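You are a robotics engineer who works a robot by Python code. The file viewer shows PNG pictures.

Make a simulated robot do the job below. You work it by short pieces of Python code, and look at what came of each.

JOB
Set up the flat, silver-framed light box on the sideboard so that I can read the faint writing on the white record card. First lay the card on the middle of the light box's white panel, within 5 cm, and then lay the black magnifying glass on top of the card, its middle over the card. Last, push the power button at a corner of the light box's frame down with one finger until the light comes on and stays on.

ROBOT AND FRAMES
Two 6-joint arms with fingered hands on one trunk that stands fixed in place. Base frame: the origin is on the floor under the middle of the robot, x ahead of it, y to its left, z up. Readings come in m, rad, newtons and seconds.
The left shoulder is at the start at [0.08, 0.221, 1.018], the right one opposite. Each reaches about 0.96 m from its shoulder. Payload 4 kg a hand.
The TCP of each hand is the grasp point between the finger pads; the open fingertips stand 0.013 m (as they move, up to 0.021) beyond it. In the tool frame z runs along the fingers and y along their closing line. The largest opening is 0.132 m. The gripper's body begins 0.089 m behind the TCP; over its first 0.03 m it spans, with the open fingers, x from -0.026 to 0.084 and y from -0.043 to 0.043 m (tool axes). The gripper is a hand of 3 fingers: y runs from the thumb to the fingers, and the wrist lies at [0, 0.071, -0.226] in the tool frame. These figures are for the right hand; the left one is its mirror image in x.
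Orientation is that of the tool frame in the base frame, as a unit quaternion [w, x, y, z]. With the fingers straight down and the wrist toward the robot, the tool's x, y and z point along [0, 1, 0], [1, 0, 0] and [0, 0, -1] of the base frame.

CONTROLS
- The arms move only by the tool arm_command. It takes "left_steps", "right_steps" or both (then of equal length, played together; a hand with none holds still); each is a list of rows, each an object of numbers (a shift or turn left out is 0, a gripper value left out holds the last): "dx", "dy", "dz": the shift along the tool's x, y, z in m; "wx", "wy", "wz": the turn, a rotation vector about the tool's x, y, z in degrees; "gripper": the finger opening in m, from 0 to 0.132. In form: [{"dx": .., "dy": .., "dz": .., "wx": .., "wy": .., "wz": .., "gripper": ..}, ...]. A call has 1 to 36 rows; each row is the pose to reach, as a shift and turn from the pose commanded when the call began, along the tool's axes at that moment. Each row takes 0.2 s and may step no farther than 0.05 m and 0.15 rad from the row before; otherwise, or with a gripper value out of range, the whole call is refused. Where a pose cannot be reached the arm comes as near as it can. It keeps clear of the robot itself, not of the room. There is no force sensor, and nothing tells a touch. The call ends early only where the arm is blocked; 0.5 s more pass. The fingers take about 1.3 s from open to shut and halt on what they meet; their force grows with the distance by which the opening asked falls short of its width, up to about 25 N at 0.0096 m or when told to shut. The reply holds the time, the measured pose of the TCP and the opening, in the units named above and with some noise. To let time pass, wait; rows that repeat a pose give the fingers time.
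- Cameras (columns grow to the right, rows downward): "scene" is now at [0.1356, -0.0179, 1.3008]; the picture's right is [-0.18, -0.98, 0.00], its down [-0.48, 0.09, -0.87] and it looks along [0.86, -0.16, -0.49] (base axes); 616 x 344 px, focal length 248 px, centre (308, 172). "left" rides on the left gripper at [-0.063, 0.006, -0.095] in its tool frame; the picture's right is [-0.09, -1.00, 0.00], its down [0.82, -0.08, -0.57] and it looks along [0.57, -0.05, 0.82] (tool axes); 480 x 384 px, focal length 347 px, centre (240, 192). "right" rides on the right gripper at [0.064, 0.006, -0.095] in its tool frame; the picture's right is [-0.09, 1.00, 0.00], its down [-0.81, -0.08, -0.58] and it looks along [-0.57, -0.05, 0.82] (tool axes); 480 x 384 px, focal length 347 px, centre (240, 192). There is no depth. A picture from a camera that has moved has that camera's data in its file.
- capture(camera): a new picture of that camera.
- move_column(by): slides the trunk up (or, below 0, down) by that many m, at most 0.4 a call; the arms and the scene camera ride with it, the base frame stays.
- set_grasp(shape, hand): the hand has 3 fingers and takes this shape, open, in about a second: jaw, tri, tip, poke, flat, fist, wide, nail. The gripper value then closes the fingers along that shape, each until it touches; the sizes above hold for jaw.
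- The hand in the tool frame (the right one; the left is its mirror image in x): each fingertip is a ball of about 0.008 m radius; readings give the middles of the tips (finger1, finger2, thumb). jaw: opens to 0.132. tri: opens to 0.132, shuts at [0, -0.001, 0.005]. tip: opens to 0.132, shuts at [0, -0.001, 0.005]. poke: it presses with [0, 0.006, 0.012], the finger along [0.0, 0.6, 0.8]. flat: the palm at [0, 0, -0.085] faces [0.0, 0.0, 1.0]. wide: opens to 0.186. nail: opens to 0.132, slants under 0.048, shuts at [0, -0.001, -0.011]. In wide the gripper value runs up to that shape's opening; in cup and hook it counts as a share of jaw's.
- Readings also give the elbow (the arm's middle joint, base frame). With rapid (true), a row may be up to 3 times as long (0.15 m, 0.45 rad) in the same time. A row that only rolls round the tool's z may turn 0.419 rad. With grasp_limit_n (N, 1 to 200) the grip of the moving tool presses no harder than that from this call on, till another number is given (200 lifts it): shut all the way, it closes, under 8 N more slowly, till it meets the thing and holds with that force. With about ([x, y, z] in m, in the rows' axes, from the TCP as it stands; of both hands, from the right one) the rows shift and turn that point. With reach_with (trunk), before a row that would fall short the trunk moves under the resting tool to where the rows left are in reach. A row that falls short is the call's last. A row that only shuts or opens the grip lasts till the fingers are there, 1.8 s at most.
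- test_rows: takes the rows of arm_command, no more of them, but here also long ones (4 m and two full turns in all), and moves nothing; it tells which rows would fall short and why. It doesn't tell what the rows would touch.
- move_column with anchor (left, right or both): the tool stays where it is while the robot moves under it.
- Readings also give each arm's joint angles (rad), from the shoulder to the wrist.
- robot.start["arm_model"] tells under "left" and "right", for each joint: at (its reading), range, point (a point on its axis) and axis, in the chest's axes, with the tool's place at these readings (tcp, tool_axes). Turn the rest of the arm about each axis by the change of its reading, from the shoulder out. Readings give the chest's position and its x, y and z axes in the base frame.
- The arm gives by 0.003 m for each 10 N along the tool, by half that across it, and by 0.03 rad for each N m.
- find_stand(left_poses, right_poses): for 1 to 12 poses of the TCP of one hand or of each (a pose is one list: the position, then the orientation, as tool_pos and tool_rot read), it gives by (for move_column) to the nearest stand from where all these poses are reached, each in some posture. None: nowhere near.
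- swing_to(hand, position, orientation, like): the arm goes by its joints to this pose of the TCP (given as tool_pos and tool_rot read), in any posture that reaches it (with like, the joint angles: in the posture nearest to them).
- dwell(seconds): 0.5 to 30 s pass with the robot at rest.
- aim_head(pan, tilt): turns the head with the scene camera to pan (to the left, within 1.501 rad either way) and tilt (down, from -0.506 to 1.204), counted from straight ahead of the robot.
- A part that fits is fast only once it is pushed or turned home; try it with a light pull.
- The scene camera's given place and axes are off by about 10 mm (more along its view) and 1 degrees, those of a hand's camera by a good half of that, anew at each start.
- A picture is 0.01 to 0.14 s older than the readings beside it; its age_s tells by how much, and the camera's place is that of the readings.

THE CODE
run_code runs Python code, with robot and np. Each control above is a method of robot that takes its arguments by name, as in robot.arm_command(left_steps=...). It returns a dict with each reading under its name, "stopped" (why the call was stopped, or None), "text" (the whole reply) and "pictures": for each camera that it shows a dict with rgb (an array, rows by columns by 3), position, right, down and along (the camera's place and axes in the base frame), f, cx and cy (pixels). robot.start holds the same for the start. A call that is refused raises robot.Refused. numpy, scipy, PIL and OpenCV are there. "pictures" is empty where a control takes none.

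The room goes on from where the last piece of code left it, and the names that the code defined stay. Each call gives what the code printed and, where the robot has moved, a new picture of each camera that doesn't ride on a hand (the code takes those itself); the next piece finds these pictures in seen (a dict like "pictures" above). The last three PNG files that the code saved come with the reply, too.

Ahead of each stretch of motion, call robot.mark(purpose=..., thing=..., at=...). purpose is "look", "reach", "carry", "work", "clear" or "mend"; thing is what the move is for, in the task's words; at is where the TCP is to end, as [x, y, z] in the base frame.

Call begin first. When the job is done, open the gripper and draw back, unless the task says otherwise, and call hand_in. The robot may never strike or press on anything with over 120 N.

Request:
begin()

```text
The code runs in /workdir/runs/start0.
clock: 0.0
left_tool_pos: [0.4465, 0.5984, 0.4152]
left_tool_rot: [-0.004, 0.685, 0.685, 0.247]
left_width: 0.1318
left_shape: jaw
left_fingertips: [[-0.0119, 0.0739, 0.0047], [0.012, 0.0736, 0.0049], [-0.0006, -0.0745, 0.0038]]
left_joint angles: [0.691, 0.22, 0.0, 1.398, -0.475, -1.686, -0.606]
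left_elbow: [0.169, 0.2922, 0.6625]
right_tool_pos: [0.2614, -0.2185, 1.0701]
right_tool_rot: [-0.001, 0.707, 0.707, 0.0]
right_width: 0.1319
right_shape: jaw
right_fingertips: [[0.0116, 0.0745, 0.005], [-0.0118, 0.0746, 0.0045], [-0.0001, -0.0754, 0.0042]]
right_joint angles: [-0.007, 1.354, 0.0, 2.272, -0.005, 1.96, 0.003]
right_elbow: [0.4544, -0.2188, 0.9763]
trunk travel left (down, up): [-0.271, 0.569]
chest position: [0.002, 0.0002, 1.0179]
chest axes: [[1.0, -0.0002, -0.0025], [0.0002, 1.0, -0.0007], [0.0025, 0.0007, 1.0]]
head pan, tilt: [-0.182, 0.508]
at 0 s; pictures: scene
```

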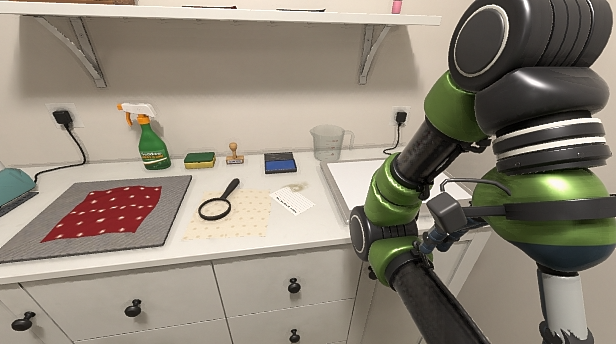

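```python
from PIL import Image
import json
print(robot.start.keys())
for k,v in robot.start.items():
    if k not in ('pictures','text'): print(k, v)
p=robot.start['pictures']['scene']
print({k:v for k,v in p.items() if k!='rgb'})
def save(p,name,box=None,s=3):
    im=Image.fromarray(p['rgb'])
    if box: im=im.crop(box)
    im=im.resize((im.width*s,im.height*s),Image.LANCZOS); im.save(name)
save(p,'s0.png',(160,100,500,280),4)
r=robot.capture(camera='right'); print(r.keys())
save(r['pictures']['right'],'r0.png',s=2)
l=robot.capture(camera='left')
save(l['pictures']['left'],'l0.png',s=2)
```

```text
dict_keys(['stopped', 'text', 'clock', 'left_tool_pos', 'left_tool_rot', 'left_width', 'left_shape', 'left_fingertips', 'left_joint angles', 'left_elbow', 'right_tool_pos', 'right_tool_rot', 'right_width', 'right_shape', 'right_fingertips', 'right_joint angles', 'right_elbow', 'trunk travel left (down, up)', 'chest position', 'chest axes', 'head pan, tilt', 'pictures', 'arm_model'])
stopped None
clock 0.0
left_tool_pos [0.4465, 0.5984, 0.4152]
left_tool_rot [-0.004, 0.685, 0.685, 0.247]
left_width 0.1318
left_shape jaw
left_fingertips [[-0.0119, 0.0739, 0.0047], [0.012, 0.0736, 0.0049], [-0.0006, -0.0745, 0.0038]]
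left_joint angles [0.691, 0.22, 0.0, 1.398, -0.475, -1.686, -0.606]
left_elbow [0.169, 0.2922, 0.6625]
right_tool_pos [0.2614, -0.2185, 1.0701]
right_tool_rot [-0.001, 0.707, 0.707, 0.0]
right_width 0.1319
right_shape jaw
right_fingertips [[0.0116, 0.0745, 0.005], [-0.0118, 0.0746, 0.0045], [-0.0001, -0.0754, 0.0042]]
right_joint angles [-0.007, 1.354, 0.0, 2.272, -0.005, 1.96, 0.003]
right_elbow [0.4544, -0.2188, 0.9763]
trunk travel left (down, up) [-0.271, 0.569]
chest position [0.002, 0.0002, 1.0179]
chest axes [[1.0, -0.0002, -0.0025], [0.0002, 1.0, -0.0007], [0.0025, 0.0007, 1.0]]
head pan, tilt [-0.182, 0.508]
arm_model {'left': {'at': [0.69132, 0.21904, 0.0, 1.39749, -0.4756, -1.68599, -0.60528], 'range': [[-1.8675, 1.8675], [-1.15192, 2.16421], [0.0, 0.0], [0.03491, 2.56563], [-2.86234, 2.86234], [-2.00713, 2.00713], [-3.00197, 3.00197]], 'point': [[0.0772, 0.22, 0.1041], [0.0774, 0.2201, 0.0005], [0.0966, 0.2358, -0.1093], [0.1697, 0.296, -0.357], [0.2553, 0.3668, -0.3896], [0.4342, 0.5149, -0.3784], [0.4101, 0.5362, -0.4406]], 'axis': [[-0.0025, -0.0007, 1.0], [0.6376, -0.7704, 0.0011], [0.0, 0.0, 0.0], [0.6376, -0.7704, 0.0011], [-0.7694, -0.6369, -0.0481], [0.5842, -0.6712, -0.4563], [0.3451, -0.3035, 0.8882]], 'slides': [False, False, False, False, False, False, False], 'tcp': [0.444, 0.597, -0.6], 'tool_axes': [[-0.0625, 0.9368, 0.3444], [0.9392, -0.0615, 0.3378], [0.3376, 0.3445, -0.876]]}, 'right': {'at': [-0.00785, 1.35438, 0.0, 2.27259, -0.00576, 1.95948, 0.00367], 'range': [[-1.8675, 1.8675], [-1.15192, 2.16421], [0.0, 0.0], [0.03491, 2.56563], [-2.86234, 2.86234], [-2.00713, 2.00713], [-3.00197, 3.00197]], 'point': [[0.0772, -0.2216, 0.1038], [0.0774, -0.2215, 0.0002], [0.1874, -0.2207, -0.0237], [0.4519, -0.2186, -0.0424], [0.4342, -0.2188, 0.0721],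 [0.3251, -0.2198, 0.2775], [0.2804, -0.2197, 0.2237]], 'axis': [[0.0025, 0.0007, -1.0], [0.0078, -1.0, -0.0007], [0.0, 0.0, 0.0], [0.0078, -1.0, -0.0007], [-0.4687, -0.0043, 0.8833], [0.0028, -1.0, -0.0034], [-0.6398, 0.0008, -0.7686]], 'slides': [False, False, False, False, False, False, False], 'tcp': [0.2553, -0.2196, 0.0517], 'tool_axes': [[0.0001, 1.0, 0.001], [1.0, -0.0001, 0.0039], [0.0039, 0.001, -1.0]]}}
{'position': array([ 0.1356, -0.0179,  1.3008]), 'right': array([-0.1807, -0.9835,  0.0011]), 'down': array([-0.4798,  0.0871, -0.8731]), 'along': array([ 0.8586, -0.1583, -0.4876]), 'f': 248.3, 'cx': 308.0, 'cy': 172.0, 'age_s': 0.041}
dict_keys(['stopped', 'text', 'taken', 'pictures'])
at 0 s; pictures: s0.png, r0.png, l0.png
```

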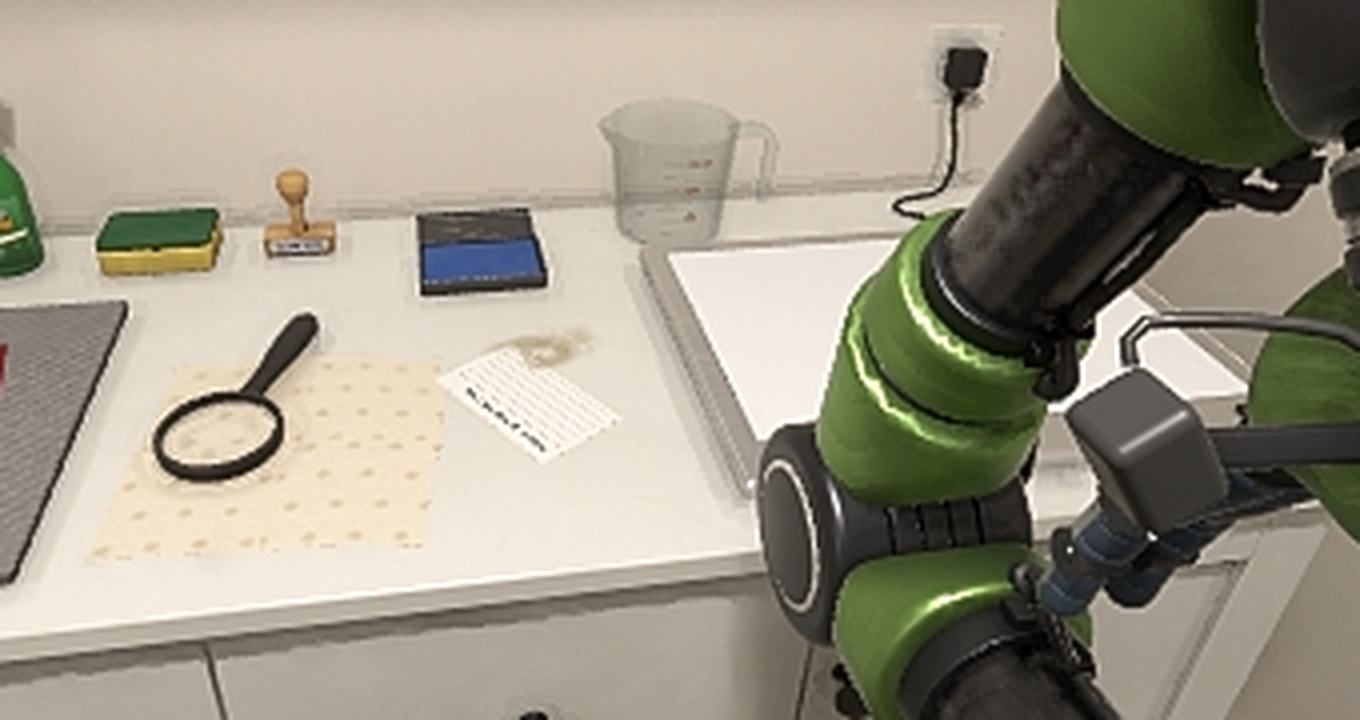

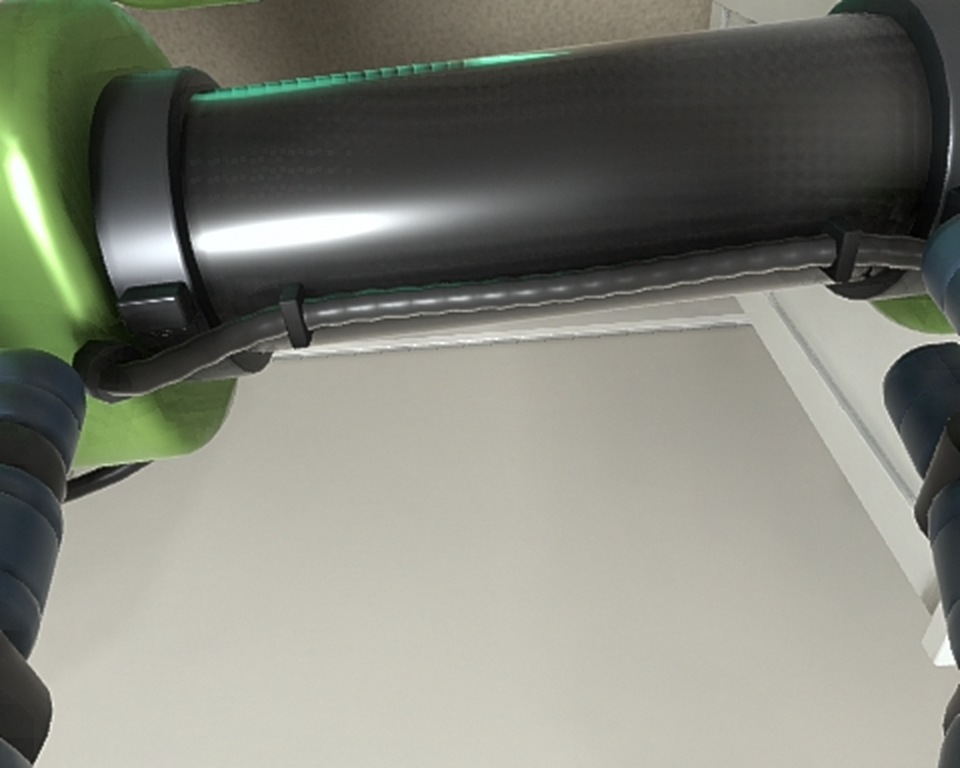

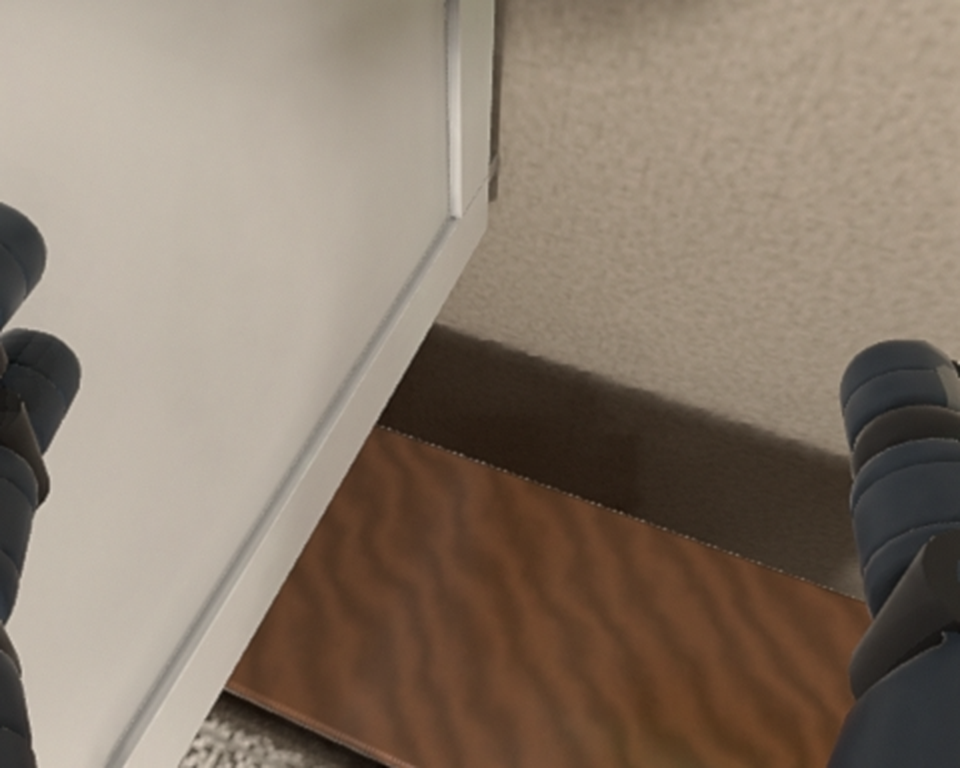

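```python
from scipy.spatial.transform import Rotation as Rot
def ray(p,u,v):
    d=np.array(p['along'])+np.array(p['right'])*(u-p['cx'])/p['f']+np.array(p['down'])*(v-p['cy'])/p['f']
    return np.array(p['position']),d/np.linalg.norm(d)
def hit(p,u,v,z):
    o,d=ray(p,u,v); return o+d*(z-o[2])/d[2]
def hitx(p,u,v,x):
    o,d=ray(p,u,v); return o+d*(x-o[0])/d[0]
def proj(p,X):
    d=np.array(X)-np.array(p['position']); z=d@p['along']
    return np.array([p['cx']+p['f']*(d@p['right'])/z,p['cy']+p['f']*(d@p['down'])/z])
np.set_printoptions(precision=4,suppress=True)
S0=p; L0=l['pictures']['left']; R0=r['pictures']['right']
for q in (L0,R0): print({k:v for k,v in q.items() if k!='rgb'})
for uv in [(215,162),(190,212),(112,345),(243,115),(245,100)]: print(uv,hit(L0,*uv,0))
for z in (0.75,0.8,0.85,0.9):
    print(z)
    for n,uv in dict(edgeL=(0,278),edgeR=(350,239),c1=(269.5,195),c2=(287,186.5),c3=(315.5,204.5),c4=(296,215.5),mag=(214.5,209),hend=(237,179),lb=(320,162),lbf=(347,224),wall=(260,152)).items():
        print('  ',n,hit(S0,*uv,z))
save(S0,'s0.png',s=2)
```

```text
{'position': array([0.4248, 0.5037, 0.4794]), 'right': array([-0.9313, -0.0266, -0.3633]), 'down': array([-0.3128,  0.5699,  0.7598]), 'along': array([ 0.1869,  0.8213, -0.5391]), 'f': 346.7, 'cx': 240.0, 'cy': 192.0, 'age_s': 0.028}
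{'position': array([ 0.2675, -0.1545,  1.1628]), 'right': array([ 0.9956, -0.0939, -0.0017]), 'down': array([-0.0758, -0.8138,  0.5763]), 'along': array([-0.0556, -0.5735, -0.8173]), 'f': 346.7, 'cx': 240.0, 'cy': 192.0, 'age_s': 0.038}
(215, 162) [0.6577 1.1449 0.    ]
(190, 212) [0.753  1.4325 0.    ]
(112, 345) [3.127  7.9533 0.    ]
(243, 115) [0.5922 0.972  0.    ]
(245, 100) [0.5896 0.9341 0.    ]
0.75
   edgeL [0.6968 0.6845 0.75  ]
   edgeR [ 0.6678 -0.2473  0.75  ]
   c1 [ 0.9513 -0.0157  0.75  ]
   c2 [ 1.0005 -0.0895  0.75  ]
   c3 [ 0.8589 -0.1795  0.75  ]
   c4 [ 0.8091 -0.1     0.75  ]
   mag [0.8976 0.1826 0.75  ]
   hend [1.0993 0.1168 0.75  ]
   lb [ 1.1939 -0.2728  0.75  ]
   lbf [ 0.7353 -0.2599  0.75  ]
   wall [1.3654 0.0148 0.75  ]
0.8
   edgeL [0.6458 0.6207 0.8   ]
   edgeR [ 0.6195 -0.2265  0.8   ]
   c1 [ 0.8773 -0.0159  0.8   ]
   c2 [ 0.922 -0.083  0.8  ]
   c3 [ 0.7932 -0.1649  0.8   ]
   c4 [ 0.7479 -0.0926  0.8   ]
   mag [0.8284 0.1644 0.8   ]
   hend [1.0118 0.1046 0.8   ]
   lb [ 1.0978 -0.2496  0.8   ]
   lbf [ 0.6808 -0.238   0.8   ]
   wall [1.2538 0.0119 0.8   ]
0.85
   edgeL [0.5949 0.557  0.85  ]
   edgeR [ 0.5712 -0.2057  0.85  ]
   c1 [ 0.8032 -0.0161  0.85  ]
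   c2 [ 0.8435 -0.0765  0.85  ]
   c3 [ 0.7276 -0.1502  0.85  ]
   c4 [ 0.6868 -0.0851  0.85  ]
   mag [0.7593 0.1462 0.85  ]
   hend [0.9243 0.0924 0.85  ]
   lb [ 1.0017 -0.2265  0.85  ]
   lbf [ 0.6264 -0.216   0.85  ]
   wall [1.1422 0.0089 0.85  ]
0.9
   edgeL [0.5439 0.4932 0.9   ]
   edgeR [ 0.5229 -0.1848  0.9   ]
   c1 [ 0.7292 -0.0163  0.9   ]
   c2 [ 0.765 -0.07   0.9  ]
   c3 [ 0.6619 -0.1355  0.9   ]
   c4 [ 0.6257 -0.0777  0.9   ]
   mag [0.6901 0.128  0.9   ]
   hend [0.8369 0.0801 0.9   ]
   lb [ 0.9057 -0.2034  0.9   ]
   lbf [ 0.572 -0.194  0.9  ]
   wall [1.0305 0.0059 0.9   ]
at 0 s; pictures: s0.png
```

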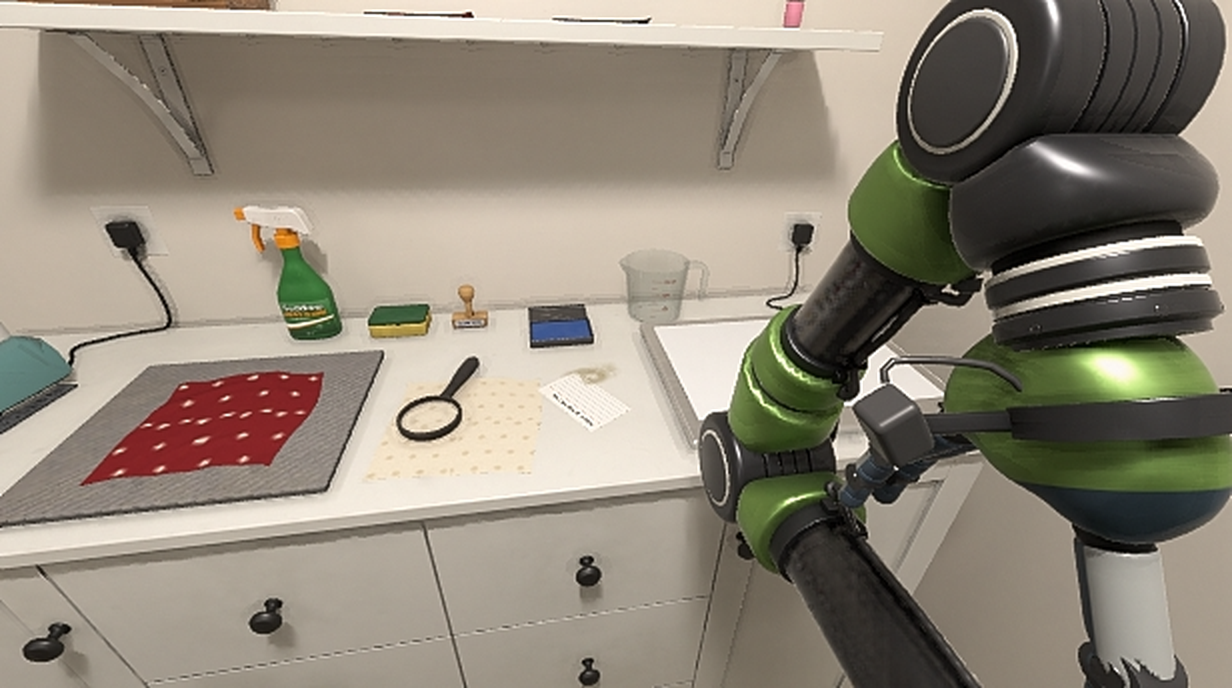

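```python
from PIL import ImageDraw
def crop(p,name,box,s=8,grid=10):
    im=Image.fromarray(p['rgb']).crop(box)
    im=im.resize((im.width*s,im.height*s),Image.BICUBIC)
    d=ImageDraw.Draw(im)
    if grid:
        for u in range((box[0]//grid+1)*grid,box[2],grid):
            x=(u-box[0])*s; d.line([(x,0),(x,8)],fill=(255,0,0)); d.text((x+2,8),str(u),fill=(255,0,0))
        for v in range((box[1]//grid+1)*grid,box[3],grid):
            y=(v-box[1])*s; d.line([(0,y),(8,y)],fill=(255,0,0)); d.text((10,y-4),str(v),fill=(255,0,0))
    im.save(name)
crop(S0,'a.png',(400,180,520,320),7)
crop(R0,'b.png',(340,120,480,360),4)
crop(S0,'c.png',(180,165,330,250),8)
```

```text
at 0 s; pictures: a.png, b.png, c.png
```

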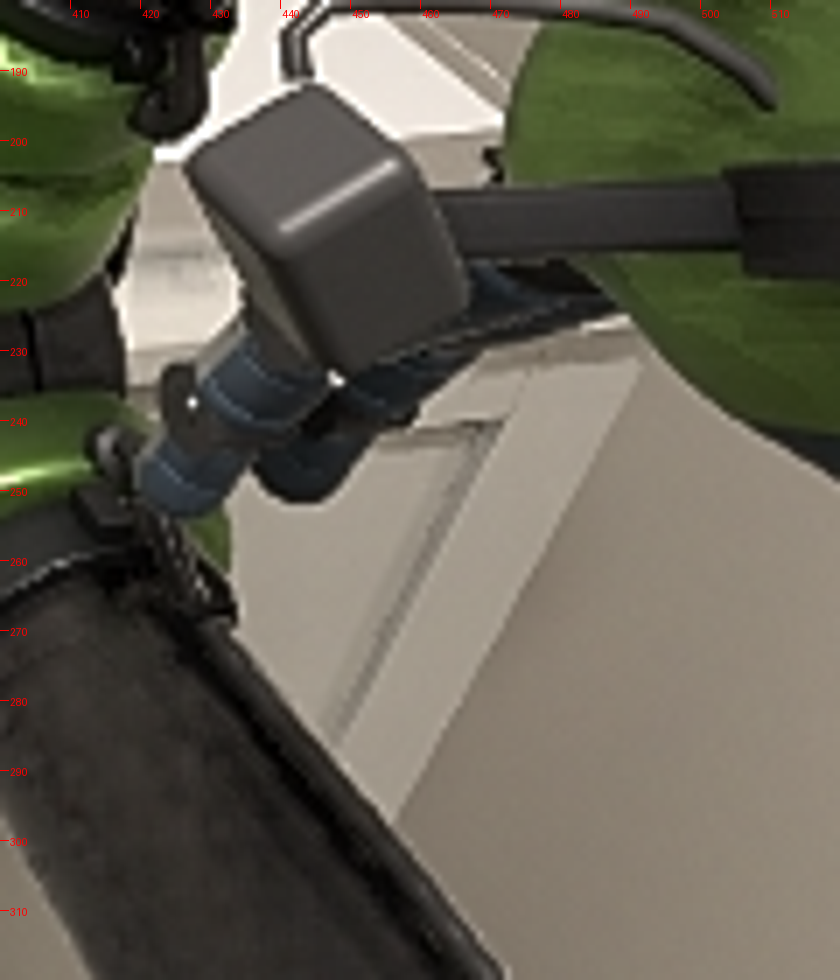

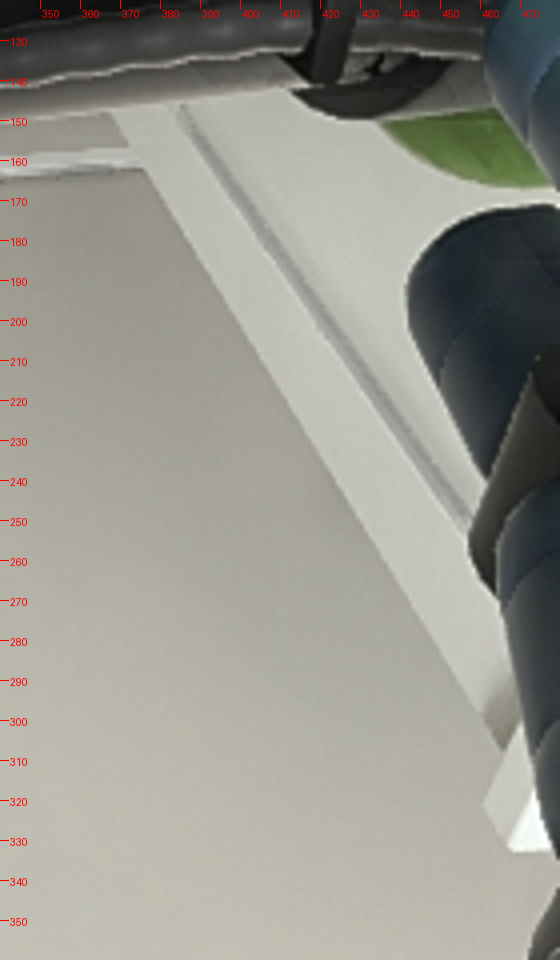

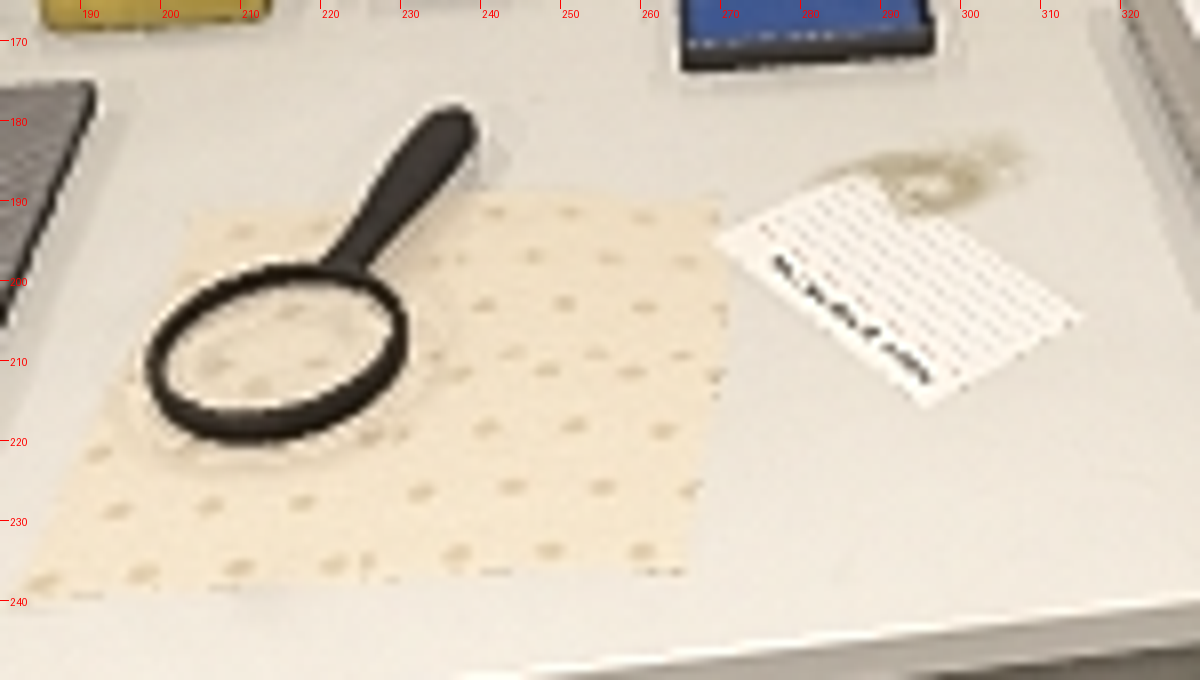

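```python
def plane(p,a,b):
    o,d1=ray(p,*a); _,d2=ray(p,*b); n=np.cross(d1,d2); return o,n/np.linalg.norm(n)
def rayplane(p,uv,pl):
    o,d=ray(p,*uv); return o+d*((pl[0]-o)@pl[1])/(d@pl[1])
pl=plane(S0,(245,249.5),(488,226.3))
print('corner',rayplane(R0,(467,332.5),pl))
pl2=plane(S0,(491.5,232),(456.5,297))
for uv in [(376,162),(465,306)]: print('vert',rayplane(R0,uv,pl2))
for X in (1.05,1.1):
    b=hitx(S0,361,82,X); print('bracket',b)
    o,d=ray(S0,390,26); print(' front',o+d*(b[1]-o[1])/d[1])
    b=hitx(S0,100,85,X); print('bracket',b)
    o,d=ray(S0,37,17); print(' front',o+d*(b[1]-o[1])/d[1])

AM=robot.start['arm_model']
def fk(side,q,chest=None):
    m=AM[side]; R=np.eye(3); t=np.zeros(3); pts=[]
    for i in range(7):
        pt=R@np.array(m['point'][i])+t; pts.append(pt)
        ax=np.array(m['axis'][i])
        if np.linalg.norm(ax)<.5: continue
        ax=R@ax/np.linalg.norm(ax)
        Q=Rot.from_rotvec(ax*(q[i]-m['at'][i])).as_matrix()
        R=Q@R; t=Q@(t-pt)+pt
    c=np.array([0.002,0,1.0179 if chest is None else chest])
    T=Rot.from_matrix(np.array(m['tool_axes']).T).as_matrix()
    return R@np.array(m['tcp'])+t+c, R@T, np.array(pts)+c
print(fk('right',robot.start['right_joint angles']))
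print(fk('left',robot.start['left_joint angles']))
```

```text
corner [ 0.2227 -0.078   1.2092]
vert [ 0.48   -0.4904  0.6229]
vert [ 0.5615 -0.6233  0.8359]
bracket [ 1.05   -0.3857  1.1436]
 front [ 0.8798 -0.3857  1.3188]
bracket [1.05   0.475  1.1591]
 front [0.9117 0.475  1.333 ]
bracket [ 1.1    -0.4058  1.135 ]
 front [ 0.9205 -0.4058  1.3198]
bracket [1.1    0.502  1.1513]
 front [0.9542 0.502  1.3348]
(array([ 0.2575, -0.2198,  1.0696]), array([[-0.0002,  1.    ,  0.0035],
       [ 1.    ,  0.0002,  0.0011],
       [ 0.0011,  0.0035, -1.    ]]), array([[ 0.0792, -0.2216,  1.1217],
       [ 0.0794, -0.2215,  1.0181],
       [ 0.1894, -0.2208,  0.9942],
       [ 0.4539, -0.2189,  0.9754],
       [ 0.4363, -0.2191,  1.0899],
       [ 0.3274, -0.22  ,  1.2954],
       [ 0.2827, -0.2199,  1.2416]]))
(array([0.4467, 0.5972, 0.4186]), array([[-0.062 ,  0.9387,  0.3391],
       [ 0.9367, -0.0625,  0.3444],
       [ 0.3445,  0.339 , -0.8755]]), array([[0.0792, 0.22  , 1.122 ],
       [0.0794, 0.2201, 1.0184],
       [0.0987, 0.2359, 0.9086],
       [0.172 , 0.2962, 0.661 ],
       [0.2576, 0.367 , 0.6286],
       [0.4366, 0.515 , 0.6401],
       [0.4126, 0.5364, 0.5779]]))
at 0 s; pictures: none, as the robot has not moved
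```

```python
from scipy.optimize import least_squares
IDX=[0,1,3,4,5,6]
def ik1(side,P,R,chest,q0):
    m=AM[side]; lo=np.array([m['range'][i][0] for i in IDX]); hi=np.array([m['range'][i][1] for i in IDX])
    def full(x):
        q=np.zeros(7); q[IDX]=x; return q
    def f(x):
        p_,R_,_=fk(side,full(x),chest)
        return np.r_[p_-P,0.2*Rot.from_matrix(R_@R.T).as_rotvec()]
    s=least_squares(f,np.clip(np.array(q0)[IDX],lo+1e-3,hi-1e-3),bounds=(lo,hi),max_nfev=40)
    return full(s.x),np.linalg.norm(s.fun)
def ikall(side,P,R,chest):
    out=[]
    for a in (-1.5,0,1.5):
      for b in (-1.2,1.2):
        for c in (-1.8,1.8):
            q,e=ik1(side,np.array(P),R,chest,[0,0.8,0,1.2,a,b,c])
            if e<1e-3 and not any(np.abs(q-o).max()<0.05 for o in out): out.append(q)
    return out
def ori(yaw,pitch,roll=0):
    # tool z: heading yaw, pitch below horizontal; roll 0 = fingers on top / far side
    y,p_=np.radians([yaw,pitch])
    z=np.array([np.cos(p_)*np.cos(y),np.cos(p_)*np.sin(y),-np.sin(p_)])
    x=np.array([-np.sin(y),np.cos(y),0]); yy=np.cross(z,x)
    return np.c_[x,yy,z]@Rot.from_euler('z',roll,degrees=True).as_matrix()
import time
t=time.time()
tests={'drag std':((0.73,-0.08,0.875),ori(15,90,0)),'drag rev':((0.73,-0.08,0.875),ori(15,90,180)),'drag std70':((0.73,-0.08,0.875),ori(15,65,0)),
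'drag r90':((0.73,-0.08,0.875),ori(15,90,90)),'drag r-90':((0.73,-0.08,0.875),ori(15,90,-90)),
'pinch std':((0.54,-0.13,0.865),ori(15,10,0)),'pinch rev':((0.54,-0.13,0.865),ori(15,10,180)),
'lay std':((0.70,-0.40,0.92),ori(0,27,0)),'lay rev':((0.70,-0.40,0.92),ori(0,27,180)),
'mag 90':((0.81,0.115,0.875),ori(-18,90,90)),'mag -90':((0.81,0.115,0.875),ori(-18,90,-90)),
'mag 90 t':((0.81,0.115,0.875),ori(-18,60,90)),'mag -90 t':((0.81,0.115,0.875),ori(-18,60,-90))}
for h in (1.018,1.2,1.35):
    print('chest',h)
    for n,(P,R) in tests.items():
        s=ikall('right',P,R,h)
        print(' ',n,[ (np.round(q[IDX],2).tolist(),np.round(fk('right',q,h)[2][3],2).tolist()) for q in s])
print(time.time()-t)
```

```text
chest 1.018
  drag std []
  drag rev []
  drag std70 []
  drag r90 []
  drag r-90 []
  pinch std []
  pinch rev [([-0.13, -0.24, 2.5, -2.54, 0.2, -0.53], [0.03, -0.23, 0.64]), ([-0.13, -0.24, 2.5, 0.6, -0.2, 2.62], [0.03, -0.23, 0.64])]
  lay std []
  lay rev [([0.43, 0.46, 2.07, 0.6, -0.81, 2.81], [0.26, -0.31, 0.7]), ([0.43, 0.46, 2.08, -2.54, 0.81, -0.34], [0.26, -0.31, 0.7])]
  mag 90 []
  mag -90 []
  mag 90 t [([-0.47, 1.21, 0.92, 0.19, -1.31, 2.19], [0.4, -0.06, 0.92])]
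  mag -90 t []
chest 1.2
  drag std []
  drag rev []
  drag std70 []
  drag r90 [([-0.11, 1.0, 0.89, -2.4, 1.91, -1.48], [0.41, -0.18, 1.03]), ([-0.11, 1.0, 0.89, 0.74, -1.91, 1.67], [0.41, -0.18, 1.03])]
  drag r-90 [([-0.32, 0.97, 0.94, -0.74, -1.87, -1.76], [0.39, -0.12, 1.02]), ([-0.32, 0.97, 0.94, 2.41, 1.87, 1.39], [0.39, -0.12, 1.02])]
  pinch std [([-0.14, -0.24, 2.36, 0.08, -1.43, -0.1], [0.03, -0.23, 0.83])]
  pinch rev [([-0.13, -0.39, 2.06, -0.27, 0.44, -2.83], [-0.03, -0.24, 0.84]), ([-0.13, -0.39, 2.06, 2.86, -0.44, 0.32], [-0.03, -0.24, 0.84])]
  lay std [([0.38, 0.48, 1.83, 0.15, -1.92, -0.3], [0.27, -0.3, 0.88])]
  lay rev [([0.43, 0.18, 1.86, -2.03, 0.47, -0.96], [0.17, -0.26, 0.84]), ([0.43, 0.18, 1.86, 1.11, -0.47, 2.18], [0.17, -0.26, 0.84])]
  mag 90 []
  mag -90 []
  mag 90 t [([-0.47, 0.98, 0.83, 0.22, -1.0, 2.12], [0.38, -0.07, 1.02])]
  mag -90 t []
chest 1.35
  drag std []
  drag rev []
  drag std70 [([-0.21, 0.78, 0.9, -0.01, -1.94, -0.05], [0.36, -0.16, 1.11])]
  drag r90 [([-0.11, 1.02, 0.4, -2.45, 1.56, -1.78], [0.42, -0.18, 1.19]), ([-0.11, 1.02, 0.4, 0.69, -1.56, 1.36], [0.42, -0.18, 1.19]), ([-0.11, 1.2, 0.03, -2.44, 1.41, -1.9], [0.44, -0.18, 1.25])]
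  drag r-90 [([-0.32, 0.95, 0.54, -0.7, -1.55, -1.48], [0.39, -0.12, 1.16]), ([-0.32, 0.95, 0.54, 2.44, 1.55, 1.67], [0.39, -0.12, 1.16])]
  pinch std [([-0.14, -0.33, 1.98, 0.09, -0.96, -0.14], [-0.0, -0.23, 0.98])]
  pinch rev [([-0.13, -0.3, 1.54, -0.15, 0.86, -2.98], [0.0, -0.23, 0.98])]
  lay std [([0.38, 0.31, 1.61, 0.14, -1.54, -0.35], [0.22, -0.28, 1.0])]
  lay rev [([0.43, 0.12, 1.49, -1.14, 0.47, -1.94], [0.16, -0.26, 0.98]), ([0.43, 0.12, 1.49, 2.0, -0.47, 1.2], [0.16, -0.26, 0.98])]
  mag 90 []
  mag -90 []
  mag 90 t []
  mag -90 t []
56.235981464385986
at 0 s; pictures: none, as the robot has not moved
```

```python
def rv(ax,a):
    K=np.array([[0,-ax[2],ax[1]],[ax[2],0,-ax[0]],[-ax[1],ax[0],0]]); return np.eye(3)+np.sin(a)*K+(1-np.cos(a))*K@K
MM={s:dict(pt=np.array(AM[s]['point']),ax=np.array([np.array(a)/max(np.linalg.norm(a),1e-9) for a in AM[s]['axis']]),at=np.array(AM[s]['at']),T=Rot.from_matrix(np.array(AM[s]['tool_axes']).T).as_matrix(),tcp=np.array(AM[s]['tcp']),rg=np.array(AM[s]['range'])) for s in AM}
def fkj(side,q,chest):
    m=MM[side]; R=np.eye(3); t=np.array([0.002,0,chest]); pts=[]; axs=[]
    for i in range(7):
        pt=R@m['pt'][i]+t; ax=R@m['ax'][i]; pts.append(pt); axs.append(ax)
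        if i==2: continue
        Q=rv(ax,q[i]-m['at'][i]); R=Q@R; t=Q@(t-pt)+pt
    return R@m['tcp']+t,R@m['T'],np.array(pts),np.array(axs)
def ikf(side,P,R,chest,q0,it=60):
    q=np.array(q0,float)
    for _ in range(it):
        p_,R_,pts,axs=fkj(side,q,chest)
        e=np.r_[P-p_,0.25*Rot.from_matrix(R@R_.T).as_rotvec()]
        if np.linalg.norm(e)<1e-5: break
        J=np.r_[np.cross(axs,p_-pts).T,0.25*axs.T][:,IDX]
        dq=J.T@np.linalg.solve(J@J.T+1e-5*np.eye(6),e)
        q[IDX]+=dq*min(1,0.3/np.abs(dq).max())
    rg=MM[side]['rg'][IDX]
    mar=np.minimum(q[IDX]-rg[:,0],rg[:,1]-q[IDX]).min()
    return q,np.linalg.norm(e),mar,pts
for h in (1.18,1.24,1.3):
    print('chest',h)
    for n,P,R,q0 in [('d0 90',(0.73,-0.08,0.875),ori(0,90,90),[-.1,1,0,.9,.7,-1.9,1.6]),('d1 90',(0.58,-0.12,0.875),ori(0,90,90),[-.1,1,0,.9,.7,-1.9,1.6]),
        ('d0 120',(0.73,-0.08,0.875),ori(0,90,120),[-.1,1,0,.9,.7,-1.9,1.6]),('d1 120',(0.58,-0.12,0.875),ori(0,90,120),[-.1,1,0,.9,.7,-1.9,1.6]),
        ('d0 -90',(0.73,-0.08,0.875),ori(30,90,-90),[-.3,1,0,.9,-.7,-1.9,-1.6]),('d1 -90',(0.58,-0.12,0.875),ori(0,90,-90),[-.3,1,0,.9,-.7,-1.9,-1.6]),
        ('d0 90 y30',(0.73,-0.08,0.875),ori(30,90,90),[-.1,1,0,.9,.7,-1.9,1.6]),
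        ('pinch',(0.54,-0.13,0.865),ori(0,8,0),[-.1,-.2,0,2.3,0,-1.4,0]),('lay',(0.68,-0.40,0.92),ori(-10,28,0),[.3,.4,0,1.8,0,-1.9,0]),
        ('mag75',(0.79,0.125,0.875),ori(-18,75,90),[-.4,1,0,.9,.4,-1.3,2]),('mag70',(0.79,0.125,0.875),ori(-18,70,90),[-.4,1,0,.9,.4,-1.3,2]),('mag65',(0.79,0.125,0.875),ori(-18,65,90),[-.4,1,0,.9,.4,-1.3,2])]:
        q,e,mar,pts=ikf('right',np.array(P),R,h,q0)
        print('  ',n,np.round(q[IDX],2),round(e,4),round(mar,2),pts[3])
for X in (0.56,0.59): print([hitx(S0,*uv,X) for uv in [(24,322),(133,308)]])
```

```text
chest 1.18
   d0 90 [-0.11  0.95  1.05  0.72 -1.83  1.93] 0.0 0.18 [ 0.4049 -0.1861  0.9934]
   d1 90 [-0.06  0.57  1.79  0.85 -2.11  2.18] 0.0 -0.11 [ 0.3126 -0.207   0.8845]
   d0 120 [-0.13  0.84  1.25  0.54 -1.62  2.39] 0.0 0.39 [ 0.383  -0.1819  0.9603]
   d1 120 [-0.09  0.5   1.92  0.59 -1.91  2.53] 0.0 0.1 [ 0.2911 -0.2031  0.8689]
   d0 -90 [-0.32  0.93  1.09 -0.7  -1.79 -2.02] 0.0 0.22 [ 0.3863 -0.1205  0.9861]
   d1 -90 [-0.33  0.62  1.68 -0.96 -2.3  -1.91] 0.0 -0.3 [ 0.3164 -0.1401  0.8986]
   d0 90 y30 [-0.12  1.1   0.75  0.72 -2.04  1.44] 0.0 -0.04 [ 0.4283 -0.1807  1.0435]
   pinch [-0.36 -0.21  2.38 -0.24 -1.47  0.29] 0.0 0.19 [ 0.0413 -0.2358  0.8055]
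   lay [ 0.33  0.46  1.93  0.06 -2.02 -0.12] 0.0 -0.01 [ 0.2712 -0.2867  0.8623]
   mag75 [-0.44  1.14  0.63  0.38 -1.14  2.18] 0.0 0.6 [ 0.4026 -0.0699  1.0595]
   mag70 [-0.46  1.06  0.78  0.31 -1.14  2.19] 0.0 0.74 [ 0.3902 -0.0686  1.0315]
   mag65 [-0.48  1.    0.88  0.25 -1.12  2.18] 0.0 0.82 [ 0.3781 -0.0675  1.0096]
chest 1.24
   d0 90 [-0.11  0.89  0.97  0.7  -1.73  1.85] 0.0 0.28 [ 0.3941 -0.1872  1.0355]
   d1 90 [-0.06  0.47  1.74  0.79 -2.02  2.06] 0.0 -0.01 [ 0.2849 -0.2088  0.9245]
   d0 120 [-0.13  0.78  1.19  0.54 -1.51  2.32] 0.0 0.49 [ 0.368  -0.1838  1.0007]
   d1 120 [-0.09  0.4   1.87  0.57 -1.78  2.44] 0.0 0.22 [ 0.2595 -0.2058  0.9094]
   d0 -90 [-0.32  0.87  1.02 -0.69 -1.69 -1.93] 0.0 0.32 [ 0.3751 -0.1242  1.0277]
   d1 -90 [-0.33  0.54  1.63 -0.87 -2.22 -1.77] 0.0 -0.21 [ 0.2929 -0.1482  0.9383]
   d0 90 y30 [-0.12  1.06  0.64  0.68 -1.93  1.34] 0.0 0.07 [ 0.4237 -0.1812  1.0922]
   pinch [-0.36 -0.28  2.25 -0.25 -1.28  0.34] 0.0 0.32 [ 0.017  -0.2448  0.8692]
   lay [ 0.33  0.37  1.87  0.06 -1.86 -0.13] 0.0 0.14 [ 0.2415 -0.2766  0.9044]
   mag75 [-0.44  1.14  0.47  0.41 -0.98  2.11] 0.0 0.44 [ 0.402  -0.0702  1.1173]
   mag70 [-0.46  1.03  0.66  0.34 -1.    2.13] 0.0 0.63 [ 0.3862 -0.0705  1.0816]
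   mag65 [-0.48  0.96  0.78  0.27 -0.98  2.14] 0.0 0.75 [ 0.3724 -0.0704  1.0575]
chest 1.3
   d0 90 [-0.11  0.87  0.85  0.69 -1.62  1.75] 0.0 0.39 [ 0.3882 -0.1879  1.0867]
   d1 90 [-0.06  0.4   1.66  0.75 -1.91  1.95] 0.0 0.1 [ 0.2619 -0.2102  0.9706]
   d0 120 [-0.13  0.74  1.1   0.54 -1.39  2.25] 0.0 0.62 [ 0.3574 -0.1852  1.0482]
   d1 120 [-0.09  0.32  1.79  0.56 -1.65  2.36] 0.0 0.36 [ 0.2333 -0.2081  0.9564]
   d0 -90 [-0.32  0.84  0.91 -0.68 -1.58 -1.84] 0.0 0.43 [ 0.3684 -0.1264  1.0777]
   d1 -90 [-0.33  0.47  1.55 -0.8  -2.12 -1.64] 0.0 -0.12 [ 0.2737 -0.1548  0.9842]
   d0 90 y30 [-0.12  1.11  0.36  0.64 -1.76  1.2 ] 0.0 0.25 [ 0.4305 -0.1804  1.1694]
   pinch [-0.36 -0.31  2.09 -0.26 -1.1   0.39] 0.0 0.47 [ 0.0055 -0.249   0.9316]
   lay [ 0.33  0.29  1.79  0.06 -1.71 -0.14] 0.0 0.3 [ 0.2175 -0.2684  0.9526]
   mag75 [-0.44  1.13  0.31  0.45 -0.83  2.04] 0.0136 0.28 [ 0.4142 -0.0643  1.2277]
   mag70 [-0.46  1.08  0.38  0.4  -0.79  2.03] 0.0 0.35 [ 0.393  -0.0671  1.1592]
   mag65 [-0.48  0.97  0.59  0.31 -0.81  2.07] 0.0 0.55 [ 0.374  -0.0696  1.1208]
[array([0.56  , 0.5399, 0.7446]), array([0.56  , 0.324 , 0.7335])]
[array([0.59  , 0.5794, 0.7052]), array([0.59  , 0.3482, 0.6934])]
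at 0 s; pictures: none, as the robot has not moved
```

```python
robot.mark(purpose='reach',thing='white record card',at=[0.26,-0.22,1.32])
o=robot.move_column(by=0.25)
print(o['text'])
S1=robot.capture(camera='scene')['pictures']['scene']
print({k:v for k,v in S1.items() if k!='rgb'})
crop(S1,'c.png',(190,200,400,320),6)
```

```text
clock: 3.8
left_tool_pos: [0.4467, 0.598, 0.6646]
left_tool_rot: [-0.004, 0.685, 0.685, 0.247]
left_width: 0.1318
left_shape: jaw
left_fingertips: [[-0.0119, 0.0739, 0.0047], [0.012, 0.0736, 0.0049], [-0.0006, -0.0745, 0.0038]]
left_joint angles: [0.693, 0.218, 0.0, 1.398, -0.476, -1.688, -0.607]
left_elbow: [0.1696, 0.2965, 0.9091]
right_tool_pos: [0.2617, -0.2174, 1.3189]
right_tool_rot: [0.0, 0.707, 0.707, -0.001]
right_width: 0.1319
right_shape: jaw
right_fingertips: [[0.0116, 0.0745, 0.005], [-0.0118, 0.0746, 0.0045], [-0.0001, -0.0754, 0.0042]]
right_joint angles: [-0.009, 1.356, 0.0, 2.271, -0.007, 1.958, 0.005]
right_elbow: [0.4511, -0.2185, 1.2242]
trunk travel left (down, up): [-0.521, 0.319]
chest position: [0.0037, 0.0019, 1.2674]
chest axes: [[1.0, 0.0, -0.0026], [0.0, 1.0, -0.0007], [0.0026, 0.0007, 1.0]]
head pan, tilt: [-0.182, 0.508]
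{'position': array([ 0.1364, -0.0177,  1.5499]), 'right': array([-0.1805, -0.9836,  0.0012]), 'down': array([-0.4799,  0.087 , -0.873 ]), 'along': array([ 0.8586, -0.1581, -0.4877]), 'f': 248.3, 'cx': 308.0, 'cy': 172.0, 'age_s': 0.043}
at 4 s; pictures: scene, c.png
```

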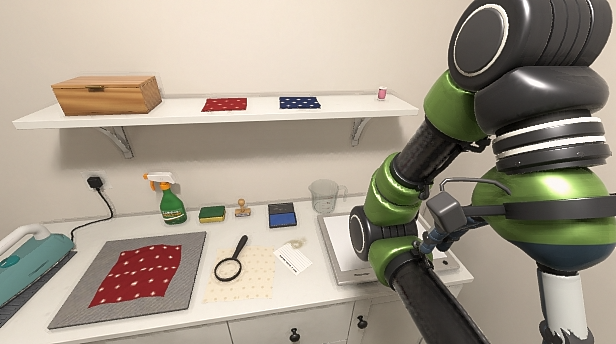

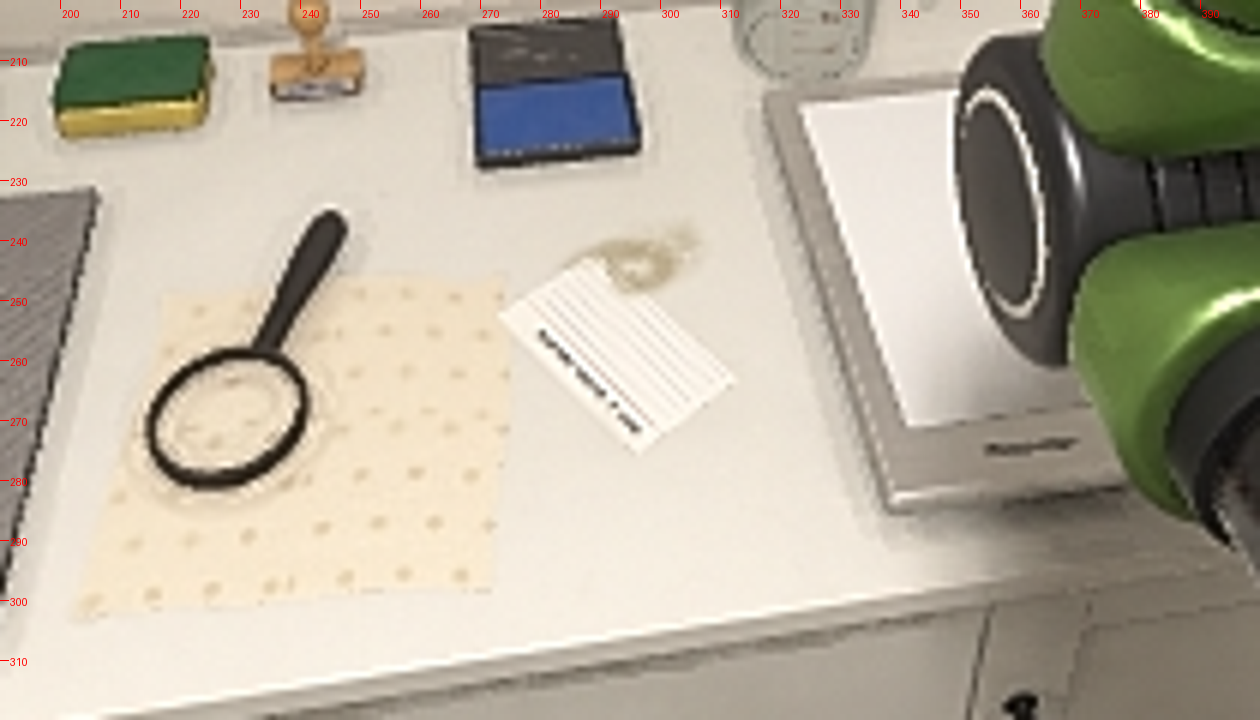

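```python
def tri(obs):
    A=np.zeros((3,3)); b=np.zeros(3)
    for p_,uv in obs:
        o,d=ray(p_,*uv); M=np.eye(3)-np.outer(d,d); A+=M; b+=M@o
    X=np.linalg.solve(A,b)
    return X,[np.round(proj(p_,X)-uv,1) for p_,uv in obs]
for n,a,b in [('c1',(269,195),(273,252.5)),('c3',(315.7,204.5),(312.7,263.2)),('c4',(295.8,216),(296.4,275.6)),('c2',(287,186.5),(288,242.5)),
   ('clothNL',(182.5,240),(202.3,302.8)),('clothNR',(266,236.7),(272,298.5)),('hend',(237,178.3),(245.3,235)),('lbFL',(320.3,162),(317.3,215)),('panelFL',(327,163.5),(323.5,217)),('ink',(265.3,174),(269.4,228.2))]:
    print(n,*tri([(S0,a),(S1,b)]))
for z in (0.86,0.87): print([hit(S1,*uv,z) for uv in [(206,320),(350,296.7),(473,278)]])
crop(S1,'a.png',(400,220,490,310),9)
```

```text
c1 [ 0.7873 -0.0122  0.861 ] [array([-0.8,  0.1]), array([ 0.6, -0.1])]
c3 [ 0.7145 -0.1444  0.8606] [array([-1.1, -0.1]), array([1. , 0.1])]
c4 [ 0.6818 -0.0818  0.8527] [array([-0.7,  0. ]), array([ 0.6, -0. ])]
c2 [ 0.8249 -0.0716  0.8621] [array([-1.,  0.]), array([ 0.9, -0. ])]
clothNL [0.6379 0.206  0.8541] [array([-0.5,  0.2]), array([ 0.4, -0.2])]
clothNR [0.6165 0.0027 0.8506] [array([-0.5,  0.1]), array([ 0.4, -0.1])]
hend [0.8736 0.0865 0.8815] [array([-0.5,  0.1]), array([ 0.4, -0.1])]
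lbFL [ 0.9359 -0.2083  0.8847] [array([-0.9, -0.1]), array([0.8, 0. ])]
panelFL [ 0.9174 -0.2298  0.8858] [array([-0.8, -0.1]), array([0.6, 0. ])]
ink [ 0.9102 -0.0055  0.8682] [array([-0.6,  0. ]), array([ 0.6, -0.1])]
[array([0.5788, 0.186 , 0.86  ]), array([ 0.5738, -0.2269,  0.86  ]), array([ 0.5648, -0.6394,  0.86  ])]
[array([0.5724, 0.1831, 0.87  ]), array([ 0.5675, -0.2239,  0.87  ]), array([ 0.5586, -0.6304,  0.87  ])]
at 4 s; pictures: a.png
```

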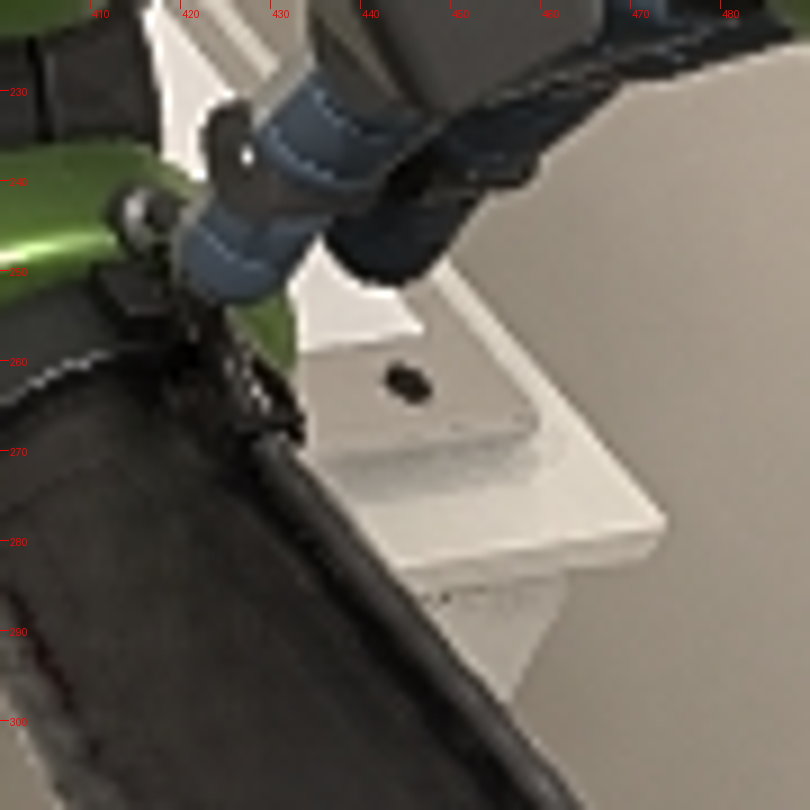

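```python
print('shelf',*tri([(S0,(441,16.5)),(S1,(418,109))]))
def quat(R):
    q=Rot.from_matrix(R).as_quat(); q=np.r_[q[3],q[:3]]; return (q if q[0]>=0 else -q).tolist()
def mat(q): return Rot.from_quat([q[1],q[2],q[3],q[0]]).as_matrix()
H=1.267
qa=np.array(o['right_joint angles'])
Pp=np.array([0.735,-0.08,1.0]); Rp=ori(5,68,90)
qb,e,mar,pts=ikf('right',Pp,Rp,H,[-.1,1,0,.9,-2.5,1.6,-1.2]); print(qb,e,mar)
for s in np.linspace(0,1,11):
    p_,R_,pts,_=fkj('right',qa+(qb-qa)*s,H); print(round(s,1),p_,R_[:,2],'wrist',pts[5],'elbow',pts[3])
q=qb
for n,P,R in [('d0',(0.75,-0.08,0.87),ori(5,90,90)),('d1',(0.59,-0.11,0.87),ori(5,90,90)),('d1b',(0.59,-0.11,0.87),ori(-10,90,90)),('mid',(0.53,-0.15,0.93),ori(25,50,45)),('pinch',(0.545,-0.13,0.86),ori(30,8,0)),('pinch35',(0.545,-0.13,0.86),ori(35,8,0)),
   ('lay',(0.73,-0.43,0.92),ori(10,28,0)),('lay0',(0.73,-0.43,0.92),ori(0,28,0)),('mag70',(0.80,0.12,0.87),ori(-18,70,90)),('mag75',(0.80,0.12,0.87),ori(-18,75,90)),('magp',(0.82,-0.43,0.9),ori(0,70,90)),('magp-18',(0.82,-0.43,0.9),ori(-18,70,90)),('magp-40',(0.82,-0.43,0.9),ori(-40,70,90))]:
    q,e,mar,pts=ikf('right',np.array(P),R,H,q); print(n,np.round(q[IDX],2),round(e,4),round(mar,2),pts[3])
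```

```text
shelf [ 0.8432 -0.5059  1.3406] [array([-1.6, -0. ]), array([1.3, 0.2])]
[-0.1098  0.7737  0.      1.4661 -2.4344  1.7785 -1.3695] 5.5042735113422665e-08 0.22863434119243276
0.0 [ 0.257  -0.2193  1.3194] [ 0.0024  0.0007 -1.    ] wrist [ 0.3272 -0.2195  1.5451] elbow [ 0.454  -0.2182  1.2252]
0.1 [ 0.2712 -0.1641  1.3293] [-0.1273  0.2002 -0.9714] wrist [ 0.3695 -0.2162  1.5378] elbow [ 0.4508 -0.2144  1.2035]
0.2 [ 0.3026 -0.1111  1.3408] [-0.1916  0.3854 -0.9026] wrist [ 0.4121 -0.212   1.5244] elbow [ 0.4464 -0.2108  1.182 ]
0.3 [ 0.3508 -0.0641  1.3471] [-0.1856  0.5385 -0.8219] wrist [ 0.454  -0.2069  1.5046] elbow [ 0.4407 -0.2073  1.1608]
0.4 [ 0.413  -0.0265  1.3417] [-0.1181  0.6441 -0.7558] wrist [ 0.4944 -0.2011  1.4786] elbow [ 0.4337 -0.204   1.1399]
0.5 [ 0.4835 -0.001   1.3202] [-0.0085  0.6908 -0.723 ] wrist [ 0.5324 -0.1946  1.4465] elbow [ 0.4256 -0.2009  1.1195]
0.6 [0.5554 0.0108 1.2807] [ 0.1175  0.6723 -0.7309] wrist [ 0.5671 -0.1876  1.4086] elbow [ 0.4162 -0.198   1.0995]
0.7 [0.6217 0.0078 1.2242] [ 0.2339  0.5884 -0.774 ] wrist [ 0.5976 -0.1802  1.3654] elbow [ 0.4056 -0.1955  1.0802]
0.8 [ 0.676  -0.0095  1.1546] [ 0.3205  0.4449 -0.8362] wrist [ 0.6232 -0.1726  1.3173] elbow [ 0.3939 -0.1932  1.0615]
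0.9 [ 0.7143 -0.0396  1.0777] [ 0.3667  0.254  -0.895 ] wrist [ 0.6432 -0.1651  1.265 ] elbow [ 0.3812 -0.1913  1.0434]
1.0 [ 0.735 -0.08   1.   ] [ 0.3732  0.0326 -0.9272] wrist [ 0.6571 -0.1578  1.2091] elbow [ 0.3674 -0.1897  1.0262]
d0 [-0.1   1.    0.67 -2.44  1.64 -1.49] 0.0 0.37 [ 0.4141 -0.1864  1.0974]
d1 [-0.08  0.47  1.64 -2.36  1.98 -1.21] 0.0 0.02 [ 0.2847 -0.2051  0.9515]
d1b [-0.08  0.43  1.71 -2.44  1.85 -1.01] 0.0 0.16 [ 0.2706 -0.2054  0.9427]
mid [ 0.05  0.21  2.19 -2.42  2.35 -2.48] 0.0 -0.35 [ 0.1956 -0.2271  0.9087]
pinch [ 0.05 -0.25  2.13 -2.75  1.26 -3.72] 0.0 -0.72 [ 0.0231 -0.2181  0.8945]
pinch35 [ 0.11 -0.22  2.1  -2.67  1.32 -3.85] 0.0 -0.84 [ 0.0348 -0.2164  0.893 ]
lay [ 0.45  0.53  1.53 -2.92  1.74 -3.7 ] 0.0 -0.7 [ 0.2789 -0.3182  0.9624]
lay0 [ 0.41  0.49  1.59 -2.99  1.72 -3.5 ] 0.0 -0.5 [ 0.273  -0.3043  0.9546]
mag70 [-0.44  1.11  0.42 -2.75  0.85 -1.1 ] 0.0 0.11 [ 0.3979 -0.0698  1.1346]
mag75 [-0.43  1.12  0.42 -2.72  0.92 -1.07] 0.0096 0.14 [ 0.4154 -0.0689  1.1907]
magp [ 0.4   1.14  0.45 -2.39  1.59 -2.08] 0.0158 0.41 [ 0.4211 -0.3653  1.1992]
magp-18 [ 0.37  1.08  0.56 -2.41  1.4  -1.8 ] 0.0 0.45 [ 0.4046 -0.3484  1.125 ]
magp-40 [ 0.32  0.95  0.81 -2.58  1.24 -1.36] 0.0 0.28 [ 0.3906 -0.3256  1.0817]
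at 4 s; pictures: none, as the robot has not moved
```

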